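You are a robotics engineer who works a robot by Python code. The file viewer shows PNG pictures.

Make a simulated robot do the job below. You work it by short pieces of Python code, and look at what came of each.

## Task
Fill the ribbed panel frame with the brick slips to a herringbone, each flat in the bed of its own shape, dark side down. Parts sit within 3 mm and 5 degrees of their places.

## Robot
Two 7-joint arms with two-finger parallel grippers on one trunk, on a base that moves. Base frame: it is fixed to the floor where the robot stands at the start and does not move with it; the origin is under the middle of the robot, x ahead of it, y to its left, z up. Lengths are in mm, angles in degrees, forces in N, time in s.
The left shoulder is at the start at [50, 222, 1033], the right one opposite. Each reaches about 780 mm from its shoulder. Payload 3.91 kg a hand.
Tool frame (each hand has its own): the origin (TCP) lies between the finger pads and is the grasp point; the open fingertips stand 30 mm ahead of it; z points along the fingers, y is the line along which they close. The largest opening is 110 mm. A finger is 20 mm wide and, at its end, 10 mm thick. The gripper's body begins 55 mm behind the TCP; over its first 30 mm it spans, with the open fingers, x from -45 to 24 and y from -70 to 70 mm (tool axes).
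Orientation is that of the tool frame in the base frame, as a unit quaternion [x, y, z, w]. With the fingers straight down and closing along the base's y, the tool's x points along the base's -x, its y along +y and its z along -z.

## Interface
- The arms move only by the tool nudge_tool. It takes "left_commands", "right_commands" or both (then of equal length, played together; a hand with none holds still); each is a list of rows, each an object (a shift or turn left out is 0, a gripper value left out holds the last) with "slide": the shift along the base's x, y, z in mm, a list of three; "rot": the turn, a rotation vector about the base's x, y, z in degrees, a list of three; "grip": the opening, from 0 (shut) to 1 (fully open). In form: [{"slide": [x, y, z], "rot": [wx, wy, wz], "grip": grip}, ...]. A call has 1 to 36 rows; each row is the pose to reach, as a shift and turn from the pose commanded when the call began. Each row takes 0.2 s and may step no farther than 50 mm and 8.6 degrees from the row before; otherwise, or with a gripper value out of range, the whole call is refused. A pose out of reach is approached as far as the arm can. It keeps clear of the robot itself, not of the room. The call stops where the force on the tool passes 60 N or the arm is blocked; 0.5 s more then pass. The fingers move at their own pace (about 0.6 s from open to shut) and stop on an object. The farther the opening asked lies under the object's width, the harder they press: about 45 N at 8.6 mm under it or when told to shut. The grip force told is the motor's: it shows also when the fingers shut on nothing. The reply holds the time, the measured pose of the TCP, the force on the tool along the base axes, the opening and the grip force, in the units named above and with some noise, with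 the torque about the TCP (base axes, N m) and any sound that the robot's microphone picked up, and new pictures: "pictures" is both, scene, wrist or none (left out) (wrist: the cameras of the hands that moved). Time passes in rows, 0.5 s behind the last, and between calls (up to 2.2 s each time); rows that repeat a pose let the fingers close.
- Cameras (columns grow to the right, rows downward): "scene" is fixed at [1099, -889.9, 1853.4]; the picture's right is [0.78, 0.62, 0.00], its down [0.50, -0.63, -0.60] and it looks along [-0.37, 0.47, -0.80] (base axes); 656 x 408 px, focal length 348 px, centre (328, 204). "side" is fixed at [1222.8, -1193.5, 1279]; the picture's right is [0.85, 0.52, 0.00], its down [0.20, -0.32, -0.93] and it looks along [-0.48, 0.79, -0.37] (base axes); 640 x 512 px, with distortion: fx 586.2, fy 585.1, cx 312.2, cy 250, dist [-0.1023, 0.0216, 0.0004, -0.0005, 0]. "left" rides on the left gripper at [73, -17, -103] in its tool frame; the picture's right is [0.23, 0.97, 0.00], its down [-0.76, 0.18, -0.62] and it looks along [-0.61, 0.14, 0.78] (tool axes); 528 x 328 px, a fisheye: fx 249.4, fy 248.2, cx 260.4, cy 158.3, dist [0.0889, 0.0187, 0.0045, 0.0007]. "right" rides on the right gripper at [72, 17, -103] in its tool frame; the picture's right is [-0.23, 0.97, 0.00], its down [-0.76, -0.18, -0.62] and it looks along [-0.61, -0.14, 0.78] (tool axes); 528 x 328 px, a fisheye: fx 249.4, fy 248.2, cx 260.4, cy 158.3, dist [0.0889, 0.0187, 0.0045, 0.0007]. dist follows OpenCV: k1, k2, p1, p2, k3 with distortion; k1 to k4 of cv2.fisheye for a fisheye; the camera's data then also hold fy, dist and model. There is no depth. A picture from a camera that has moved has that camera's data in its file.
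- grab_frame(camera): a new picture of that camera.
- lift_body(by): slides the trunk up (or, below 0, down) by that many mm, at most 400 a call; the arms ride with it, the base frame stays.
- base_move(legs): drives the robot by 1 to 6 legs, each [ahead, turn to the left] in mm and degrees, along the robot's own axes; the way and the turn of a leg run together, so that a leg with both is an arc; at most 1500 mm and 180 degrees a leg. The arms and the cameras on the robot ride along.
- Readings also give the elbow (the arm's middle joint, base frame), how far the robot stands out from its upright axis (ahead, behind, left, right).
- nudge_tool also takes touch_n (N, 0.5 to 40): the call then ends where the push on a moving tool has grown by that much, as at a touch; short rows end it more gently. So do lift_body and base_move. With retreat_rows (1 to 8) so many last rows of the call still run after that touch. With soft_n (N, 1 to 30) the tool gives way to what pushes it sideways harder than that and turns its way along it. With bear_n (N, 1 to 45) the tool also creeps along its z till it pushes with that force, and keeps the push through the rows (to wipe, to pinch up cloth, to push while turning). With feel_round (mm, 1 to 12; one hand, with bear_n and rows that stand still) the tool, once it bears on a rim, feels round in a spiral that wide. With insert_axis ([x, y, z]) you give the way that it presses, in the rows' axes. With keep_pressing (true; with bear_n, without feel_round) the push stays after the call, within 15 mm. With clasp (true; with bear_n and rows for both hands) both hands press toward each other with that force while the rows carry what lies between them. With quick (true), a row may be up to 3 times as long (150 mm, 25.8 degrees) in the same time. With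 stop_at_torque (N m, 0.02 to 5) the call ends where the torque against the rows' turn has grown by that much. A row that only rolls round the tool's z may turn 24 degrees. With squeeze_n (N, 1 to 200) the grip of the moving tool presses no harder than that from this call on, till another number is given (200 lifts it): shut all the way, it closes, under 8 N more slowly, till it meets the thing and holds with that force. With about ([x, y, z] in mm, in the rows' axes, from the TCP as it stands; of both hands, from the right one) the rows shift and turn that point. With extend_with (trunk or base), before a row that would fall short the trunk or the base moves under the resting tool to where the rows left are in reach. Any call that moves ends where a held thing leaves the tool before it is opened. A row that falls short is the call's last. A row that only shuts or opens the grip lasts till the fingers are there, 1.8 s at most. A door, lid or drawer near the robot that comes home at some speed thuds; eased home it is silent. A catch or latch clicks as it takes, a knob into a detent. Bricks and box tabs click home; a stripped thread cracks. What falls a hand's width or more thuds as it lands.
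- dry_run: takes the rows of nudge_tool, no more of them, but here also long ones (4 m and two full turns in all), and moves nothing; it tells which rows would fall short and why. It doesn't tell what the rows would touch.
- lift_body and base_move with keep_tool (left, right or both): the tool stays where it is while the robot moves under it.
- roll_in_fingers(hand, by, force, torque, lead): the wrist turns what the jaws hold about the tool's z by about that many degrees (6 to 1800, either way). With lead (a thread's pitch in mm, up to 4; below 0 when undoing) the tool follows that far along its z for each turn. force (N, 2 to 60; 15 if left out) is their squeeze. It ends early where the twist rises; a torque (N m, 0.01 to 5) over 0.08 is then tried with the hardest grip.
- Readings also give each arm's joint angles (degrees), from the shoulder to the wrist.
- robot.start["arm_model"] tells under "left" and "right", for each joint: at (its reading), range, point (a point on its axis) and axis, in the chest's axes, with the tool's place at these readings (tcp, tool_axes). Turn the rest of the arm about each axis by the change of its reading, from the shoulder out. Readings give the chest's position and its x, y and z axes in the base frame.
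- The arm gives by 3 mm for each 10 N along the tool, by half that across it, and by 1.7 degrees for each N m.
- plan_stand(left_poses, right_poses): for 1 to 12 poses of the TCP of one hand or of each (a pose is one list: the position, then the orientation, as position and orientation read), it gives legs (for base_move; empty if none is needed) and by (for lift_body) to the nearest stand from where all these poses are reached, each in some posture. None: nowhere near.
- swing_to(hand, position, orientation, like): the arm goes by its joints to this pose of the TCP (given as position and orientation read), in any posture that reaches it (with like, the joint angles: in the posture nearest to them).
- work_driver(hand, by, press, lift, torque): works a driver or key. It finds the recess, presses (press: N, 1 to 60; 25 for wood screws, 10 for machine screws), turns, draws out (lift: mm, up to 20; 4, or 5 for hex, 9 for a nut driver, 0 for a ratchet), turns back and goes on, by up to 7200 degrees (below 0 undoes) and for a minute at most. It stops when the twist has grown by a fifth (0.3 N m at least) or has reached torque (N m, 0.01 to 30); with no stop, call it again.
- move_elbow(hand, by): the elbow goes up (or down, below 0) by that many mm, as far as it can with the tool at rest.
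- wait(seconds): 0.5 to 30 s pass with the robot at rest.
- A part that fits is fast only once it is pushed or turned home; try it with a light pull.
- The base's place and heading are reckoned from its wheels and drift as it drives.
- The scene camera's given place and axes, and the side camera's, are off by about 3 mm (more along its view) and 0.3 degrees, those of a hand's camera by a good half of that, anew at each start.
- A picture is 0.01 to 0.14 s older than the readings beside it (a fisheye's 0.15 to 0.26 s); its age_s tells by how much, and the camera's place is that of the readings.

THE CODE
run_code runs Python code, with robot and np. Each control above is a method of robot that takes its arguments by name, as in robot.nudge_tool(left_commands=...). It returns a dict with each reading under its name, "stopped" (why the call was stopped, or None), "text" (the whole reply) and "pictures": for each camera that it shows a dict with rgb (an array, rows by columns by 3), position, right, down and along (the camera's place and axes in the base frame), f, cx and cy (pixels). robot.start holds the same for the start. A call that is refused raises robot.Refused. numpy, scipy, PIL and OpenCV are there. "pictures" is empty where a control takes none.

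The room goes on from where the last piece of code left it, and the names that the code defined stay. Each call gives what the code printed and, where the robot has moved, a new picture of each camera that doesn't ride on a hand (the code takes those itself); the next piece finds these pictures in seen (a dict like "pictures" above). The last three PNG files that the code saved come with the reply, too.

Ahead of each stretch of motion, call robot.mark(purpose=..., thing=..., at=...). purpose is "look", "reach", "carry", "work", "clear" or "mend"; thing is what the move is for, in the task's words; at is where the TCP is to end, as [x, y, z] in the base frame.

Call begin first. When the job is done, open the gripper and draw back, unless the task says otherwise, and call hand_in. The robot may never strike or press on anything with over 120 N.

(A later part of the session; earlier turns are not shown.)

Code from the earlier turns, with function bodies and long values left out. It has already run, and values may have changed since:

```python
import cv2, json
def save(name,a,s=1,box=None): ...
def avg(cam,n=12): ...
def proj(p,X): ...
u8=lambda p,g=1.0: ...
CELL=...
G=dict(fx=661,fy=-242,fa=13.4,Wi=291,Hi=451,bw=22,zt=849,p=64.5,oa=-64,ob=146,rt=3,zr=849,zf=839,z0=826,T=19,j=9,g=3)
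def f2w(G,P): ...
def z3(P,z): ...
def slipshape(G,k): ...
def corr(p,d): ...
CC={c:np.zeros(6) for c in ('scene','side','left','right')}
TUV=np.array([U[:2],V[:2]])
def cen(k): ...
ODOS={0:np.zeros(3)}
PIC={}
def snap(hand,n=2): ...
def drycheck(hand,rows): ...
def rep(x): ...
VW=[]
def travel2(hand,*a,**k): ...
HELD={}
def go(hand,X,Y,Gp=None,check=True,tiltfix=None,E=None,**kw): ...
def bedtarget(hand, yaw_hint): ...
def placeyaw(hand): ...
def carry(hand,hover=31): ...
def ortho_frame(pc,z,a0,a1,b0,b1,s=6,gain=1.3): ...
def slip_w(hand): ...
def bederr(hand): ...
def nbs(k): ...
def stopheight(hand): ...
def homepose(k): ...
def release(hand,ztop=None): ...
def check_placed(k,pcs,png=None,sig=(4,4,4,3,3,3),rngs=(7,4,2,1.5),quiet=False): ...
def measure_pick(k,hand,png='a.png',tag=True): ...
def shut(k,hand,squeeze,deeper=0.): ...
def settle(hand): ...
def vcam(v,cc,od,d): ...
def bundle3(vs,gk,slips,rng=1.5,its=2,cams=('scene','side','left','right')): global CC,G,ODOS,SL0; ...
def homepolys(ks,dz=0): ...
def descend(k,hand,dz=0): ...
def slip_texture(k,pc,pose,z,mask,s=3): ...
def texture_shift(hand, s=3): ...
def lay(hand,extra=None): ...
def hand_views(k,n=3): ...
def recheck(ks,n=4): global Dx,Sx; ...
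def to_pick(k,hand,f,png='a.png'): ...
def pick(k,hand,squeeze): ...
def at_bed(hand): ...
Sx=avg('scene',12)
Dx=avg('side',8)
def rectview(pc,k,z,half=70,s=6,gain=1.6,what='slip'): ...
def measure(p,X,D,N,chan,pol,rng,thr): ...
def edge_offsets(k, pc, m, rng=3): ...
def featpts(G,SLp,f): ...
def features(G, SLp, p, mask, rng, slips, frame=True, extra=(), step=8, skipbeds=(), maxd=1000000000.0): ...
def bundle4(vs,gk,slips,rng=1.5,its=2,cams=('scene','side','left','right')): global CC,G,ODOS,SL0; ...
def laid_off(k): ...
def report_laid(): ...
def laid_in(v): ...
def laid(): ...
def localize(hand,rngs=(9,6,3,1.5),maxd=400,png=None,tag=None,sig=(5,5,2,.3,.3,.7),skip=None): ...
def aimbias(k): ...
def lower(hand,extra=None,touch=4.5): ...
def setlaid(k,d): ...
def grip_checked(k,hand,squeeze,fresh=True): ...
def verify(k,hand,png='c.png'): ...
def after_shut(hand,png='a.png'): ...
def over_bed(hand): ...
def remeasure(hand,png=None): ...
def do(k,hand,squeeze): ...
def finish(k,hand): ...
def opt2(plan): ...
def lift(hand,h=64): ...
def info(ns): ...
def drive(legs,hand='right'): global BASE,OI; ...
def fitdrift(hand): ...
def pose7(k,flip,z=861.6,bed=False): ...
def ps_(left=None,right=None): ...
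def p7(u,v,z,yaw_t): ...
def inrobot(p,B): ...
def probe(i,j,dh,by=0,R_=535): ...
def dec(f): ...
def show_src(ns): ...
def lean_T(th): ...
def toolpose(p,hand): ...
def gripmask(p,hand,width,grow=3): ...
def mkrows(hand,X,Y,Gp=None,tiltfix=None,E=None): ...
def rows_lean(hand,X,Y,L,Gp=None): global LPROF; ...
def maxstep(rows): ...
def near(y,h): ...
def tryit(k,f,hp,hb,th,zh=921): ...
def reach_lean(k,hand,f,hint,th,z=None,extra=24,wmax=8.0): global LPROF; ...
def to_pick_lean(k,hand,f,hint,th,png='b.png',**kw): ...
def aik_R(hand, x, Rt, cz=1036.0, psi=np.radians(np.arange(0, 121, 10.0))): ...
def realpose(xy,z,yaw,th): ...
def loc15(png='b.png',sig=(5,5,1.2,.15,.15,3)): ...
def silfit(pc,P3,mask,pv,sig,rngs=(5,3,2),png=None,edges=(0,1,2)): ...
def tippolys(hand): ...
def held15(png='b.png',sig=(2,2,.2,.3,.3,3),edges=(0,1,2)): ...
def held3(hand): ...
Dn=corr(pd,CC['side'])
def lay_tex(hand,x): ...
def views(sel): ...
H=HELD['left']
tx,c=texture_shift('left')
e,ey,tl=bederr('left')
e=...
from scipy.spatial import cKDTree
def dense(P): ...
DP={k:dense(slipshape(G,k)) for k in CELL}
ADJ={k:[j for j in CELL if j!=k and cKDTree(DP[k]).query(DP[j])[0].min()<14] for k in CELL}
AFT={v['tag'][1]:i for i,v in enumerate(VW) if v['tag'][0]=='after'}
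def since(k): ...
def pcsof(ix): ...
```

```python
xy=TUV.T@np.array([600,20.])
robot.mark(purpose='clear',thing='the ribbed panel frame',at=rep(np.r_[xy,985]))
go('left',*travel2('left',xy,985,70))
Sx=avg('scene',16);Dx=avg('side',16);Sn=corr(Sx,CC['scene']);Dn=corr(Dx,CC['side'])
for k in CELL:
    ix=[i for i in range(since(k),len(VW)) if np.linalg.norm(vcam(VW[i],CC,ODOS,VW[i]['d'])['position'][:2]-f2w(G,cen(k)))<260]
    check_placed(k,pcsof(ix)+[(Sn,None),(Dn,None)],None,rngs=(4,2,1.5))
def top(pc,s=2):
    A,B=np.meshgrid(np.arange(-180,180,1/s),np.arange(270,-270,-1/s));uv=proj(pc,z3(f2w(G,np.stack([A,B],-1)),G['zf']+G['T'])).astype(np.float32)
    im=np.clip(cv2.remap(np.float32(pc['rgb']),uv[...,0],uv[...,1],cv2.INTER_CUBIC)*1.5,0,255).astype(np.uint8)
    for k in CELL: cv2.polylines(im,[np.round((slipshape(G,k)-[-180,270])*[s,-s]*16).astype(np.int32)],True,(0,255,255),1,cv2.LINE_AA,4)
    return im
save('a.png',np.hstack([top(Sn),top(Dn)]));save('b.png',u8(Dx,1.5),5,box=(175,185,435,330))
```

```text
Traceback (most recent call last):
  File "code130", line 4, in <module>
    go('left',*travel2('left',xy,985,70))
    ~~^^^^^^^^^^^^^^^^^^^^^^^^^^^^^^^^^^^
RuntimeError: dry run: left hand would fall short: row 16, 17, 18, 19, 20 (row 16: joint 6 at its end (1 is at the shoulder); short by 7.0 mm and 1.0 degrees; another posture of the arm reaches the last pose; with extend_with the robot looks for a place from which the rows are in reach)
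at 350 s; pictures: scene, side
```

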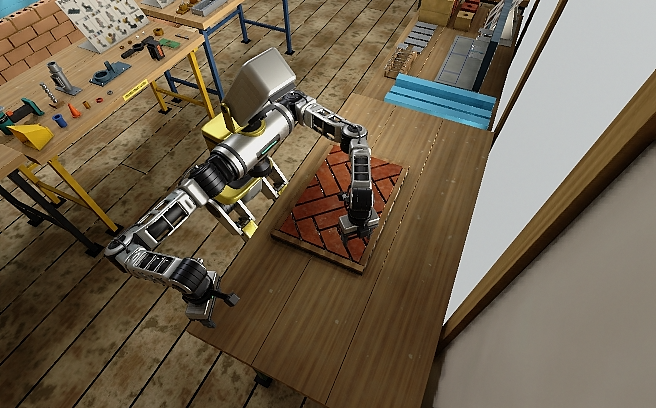

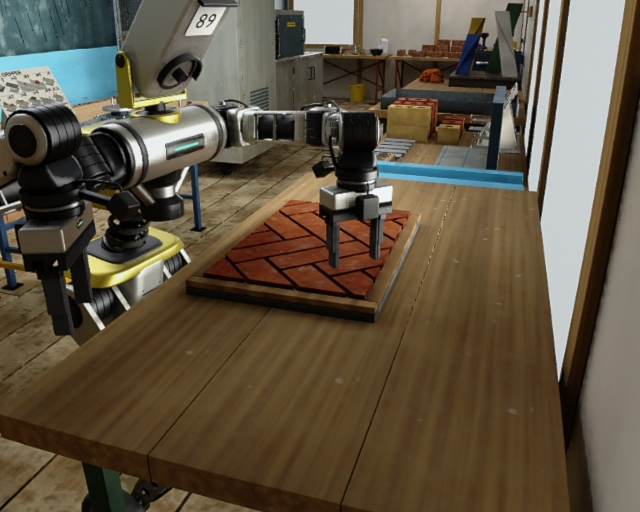

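```python
xy=TUV.T@np.array([620,50.])
for z in (960,950,940):
    X,Y,_=travel2('left',xy,z,70)
    if 'every row' in drycheck('left',mkrows('left',X,Y)): break
z-=6;print(z)
robot.mark(purpose='clear',thing='the ribbed panel frame',at=rep(np.r_[xy,z]))
go('left',*travel2('left',xy,z,70))
Sx=avg('scene',16);Dx=avg('side',16);Sn=corr(Sx,CC['scene']);Dn=corr(Dx,CC['side'])
for k in CELL:
    ix=[i for i in range(since(k),len(VW)) if np.linalg.norm(vcam(VW[i],CC,ODOS,VW[i]['d'])['position'][:2]-f2w(G,cen(k)))<260]
    check_placed(k,pcsof(ix)+[(Sn,None),(Dn,None)],None,rngs=(4,2,1.5))
def top(pc,s=2):
    A,B=np.meshgrid(np.arange(-180,180,1/s),np.arange(270,-270,-1/s));uv=proj(pc,z3(f2w(G,np.stack([A,B],-1)),G['zf']+G['T'])).astype(np.float32)
    im=np.clip(cv2.remap(np.float32(pc['rgb']),uv[...,0],uv[...,1],cv2.INTER_CUBIC)*1.5,0,255).astype(np.uint8)
    for k in CELL: cv2.polylines(im,[np.round((slipshape(G,k)-[-180,270])*[s,-s]*16).astype(np.int32)],True,(0,255,255),1,cv2.LINE_AA,4)
    return im
save('a.png',np.hstack([top(Sn),top(Dn)]));save('b.png',u8(Dx,1.5),5,box=(175,185,435,330))
```

```text
954
  left 21 rows t=354.4 aim [591.8 191.5 954.   70. ] reported [589.3 197.2 955.2] 69.7 [-0.19 -0.13] F [0.2, -0.1, -1.1] w 68.8 0.2 q [  92   92  -71   94  -88  111 -112] elb z 1045.3  stops so far: 1
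  slip 1 off its place (x y z, tilt tilt yaw) [-0.44  0.24 -0.14 -0.14 -0.34  0.87] sd [0.19 0.14 0.31 0.69 1.11 0.27] edges [41 34 34] med 0.13
  slip 2 off its place (x y z, tilt tilt yaw) [-0.41 -1.58  0.45 -0.09 -0.35 -0.12] sd [0.74 1.11 0.49 0.42 0.64 1.01] edges [12 44 23  8  3] med 0.11
  slip 3 off its place (x y z, tilt tilt yaw) [ 0.43  0.13 -0.2  -0.14 -0.76 -0.68] sd [0.2  0.19 0.25 0.25 0.41 0.22] edges [38 96 49  9] med 0.13
  slip 4 off its place (x y z, tilt tilt yaw) [ 0.42 -0.11 -0.   -0.17 -0.15  0.36] sd [0.06 0.13 0.15 0.11 0.14 0.08] edges [104 163  22  26 105] med 0.09
  slip 5 off its place (x y z, tilt tilt yaw) [ 0.53  1.41 -0.7  -2.48  1.47  0.  ] sd [0.09 0.19 0.18 0.46 0.88 0.34] edges [67 65 58] med 0.19
  slip 6 off its place (x y z, tilt tilt yaw) [-0.06  0.28 -0.02 -0.24 -0.53  0.04] sd [0.05 0.11 0.14 0.16 0.27 0.1 ] edges [156  62  32  74] med 0.1
  slip 7 off its place (x y z, tilt tilt yaw) [ 0.68 -0.41 -0.27  0.31 -0.33 -0.74] sd [0.07 0.09 0.11 0.19 0.16 0.08] edges [ 97  39  25 115   3] med 0.1
  slip 8 off its place (x y z, tilt tilt yaw) [-0.7   0.27 -0.08  0.81 -0.32  0.09] sd [0.87 0.56 0.44 0.83 0.51 0.06] edges [136  18  87   6] med 0.18
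  slip 9 off its place (x y z, tilt tilt yaw) [-0.62 -0.69 -0.64 -0.25  0.18 -0.24] sd [0.15 0.1  0.26 0.31 0.29 0.13] edges [61 39 75 25] med 0.1
  slip 10 off its place (x y z, tilt tilt yaw) [ 0.5  -0.04 -0.07  0.09 -0.53 -0.55] sd [0.1  0.1  0.19 0.57 0.46 0.3 ] edges [118  25 111] med 0.13
  slip 11 off its place (x y z, tilt tilt yaw) [-0.01 -0.17 -0.13 -0.27 -0.05 -0.16] sd [0.06 0.06 0.07 0.09 0.1  0.07] edges [274 157 120 177] med 0.14
  slip 12 off its place (x y z, tilt tilt yaw) [ 0.15 -0.11 -1.52 -1.68 -1.81  0.09] sd [0.13 0.12 0.19 0.28 0.31 0.07] edges [ 19 113  19  99   8] med 0.2
  slip 13 off its place (x y z, tilt tilt yaw) [ 0.11 -0.51 -0.3  -0.14 -0.43 -0.21] sd [0.38 0.41 0.39 0.45 0.57 0.27] edges [19 75  6 45] med 0.08
  slip 14 off its place (x y z, tilt tilt yaw) [ 0.29  0.84 -1.   -0.64 -1.11 -0.37] sd [0.08 0.12 0.19 0.21 0.42 0.06] edges [27 82 48 40] med 0.12
  slip 15 off its place (x y z, tilt tilt yaw) [ 1.24  0.52 -1.25 -0.42  0.88  0.07] sd [0.24 0.17 0.47 1.33 1.33 0.67] edges [23 26 15] med 0.1
  slip 16 off its place (x y z, tilt tilt yaw) [ 1.08  0.17 -0.65  0.56 -0.75  0.77] sd [0.11 0.08 0.24 0.48 0.39 0.18] edges [57  9 39 20 29] med 0.12
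  slip 17 off its place (x y z, tilt tilt yaw) [ 0.19 -0.52 -1.65 -2.27  0.2   0.22] sd [0.18 0.13 0.37 0.75 0.26 0.21] edges [38 50 44  7] med 0.13
  slip 18 off its place (x y z, tilt tilt yaw) [-0.82 -0.14 -0.54  0.01 -0.3   0.49] sd [0.11 0.12 0.15 0.39 0.23 0.11] edges [ 28  65 105  11] med 0.16
  slip 19 off its place (x y z, tilt tilt yaw) [ 1.12 -0.69 -0.82 -0.63  0.57 -0.06] sd [0.17 0.1  0.17 0.4  0.27 0.15] edges [107  52  85] med 0.15
at 354 s; pictures: scene, side, a.png, b.png
```

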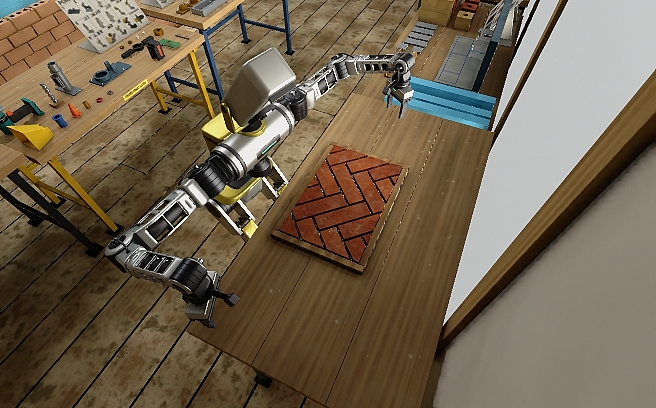

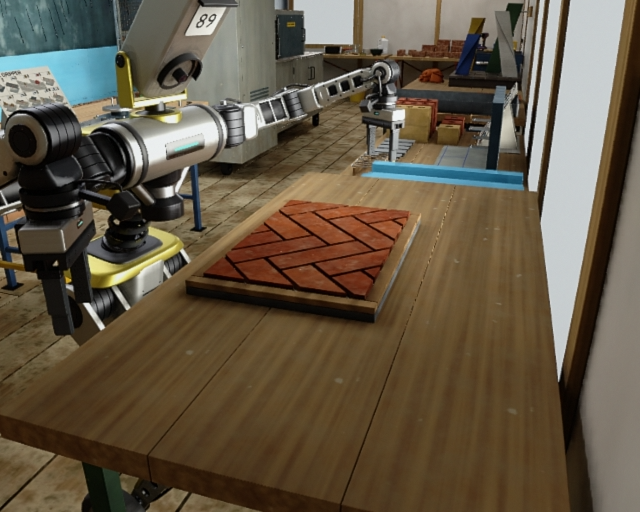

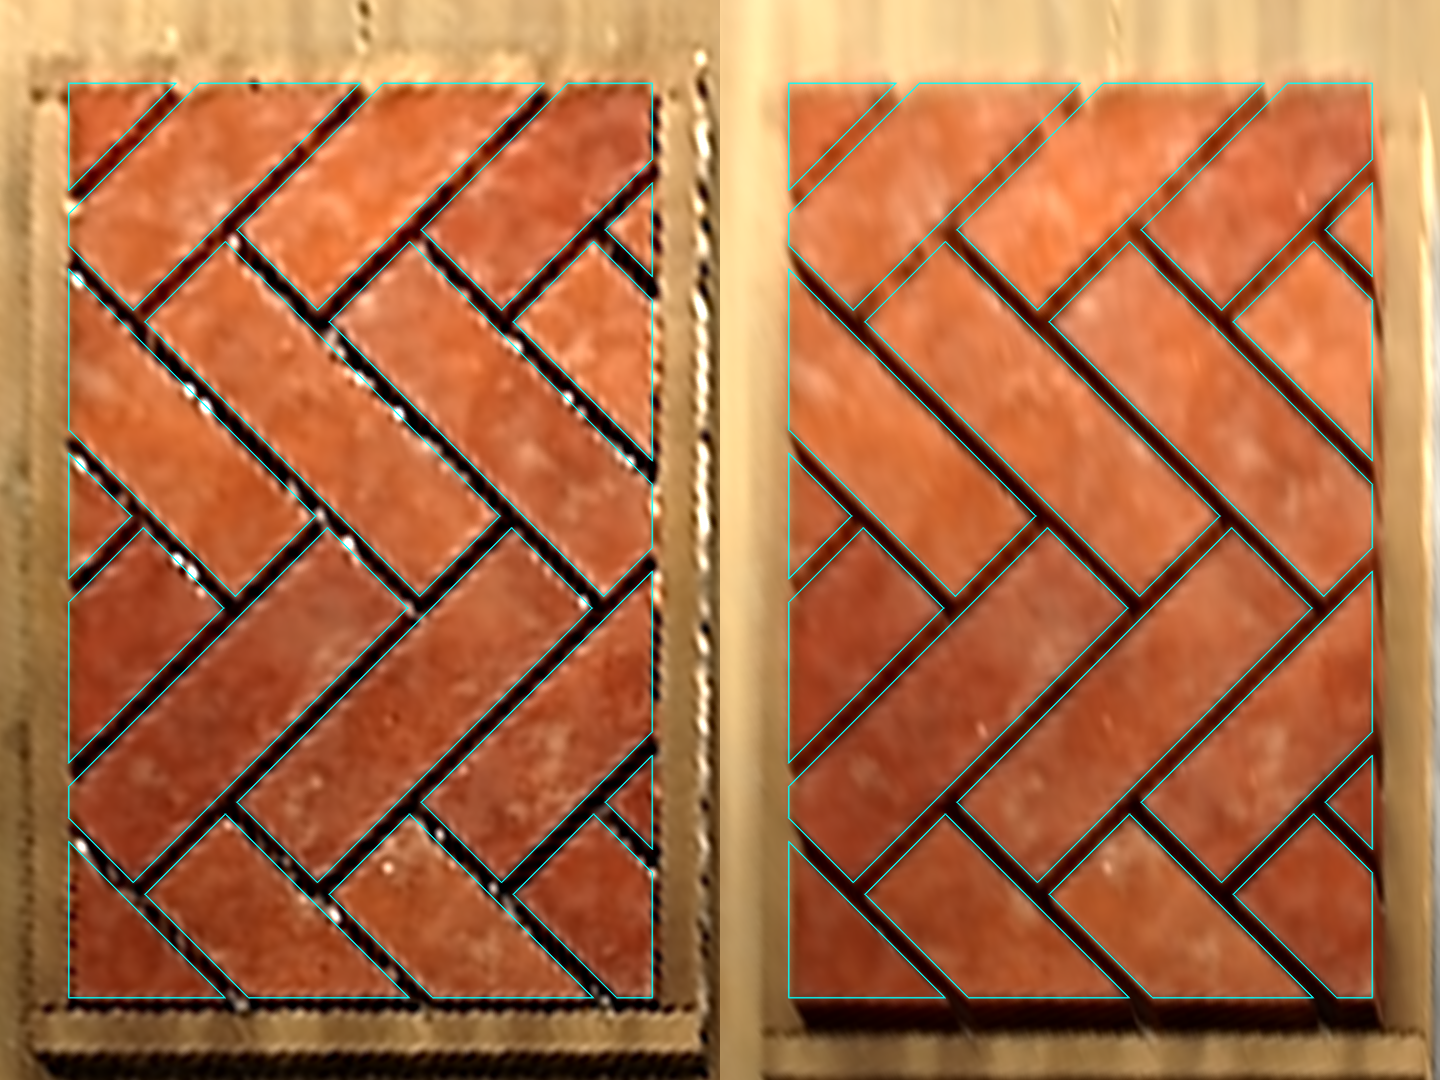

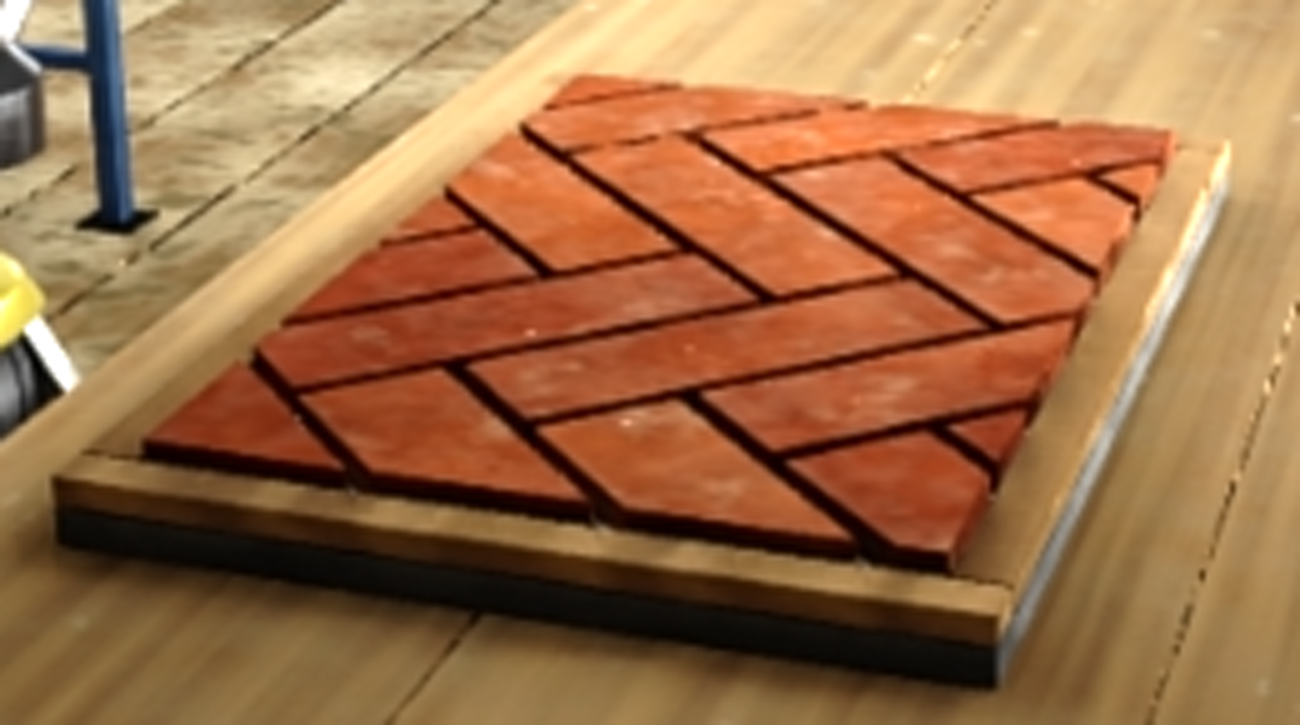

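Request:
hand_in()

```text
Handed in.
```

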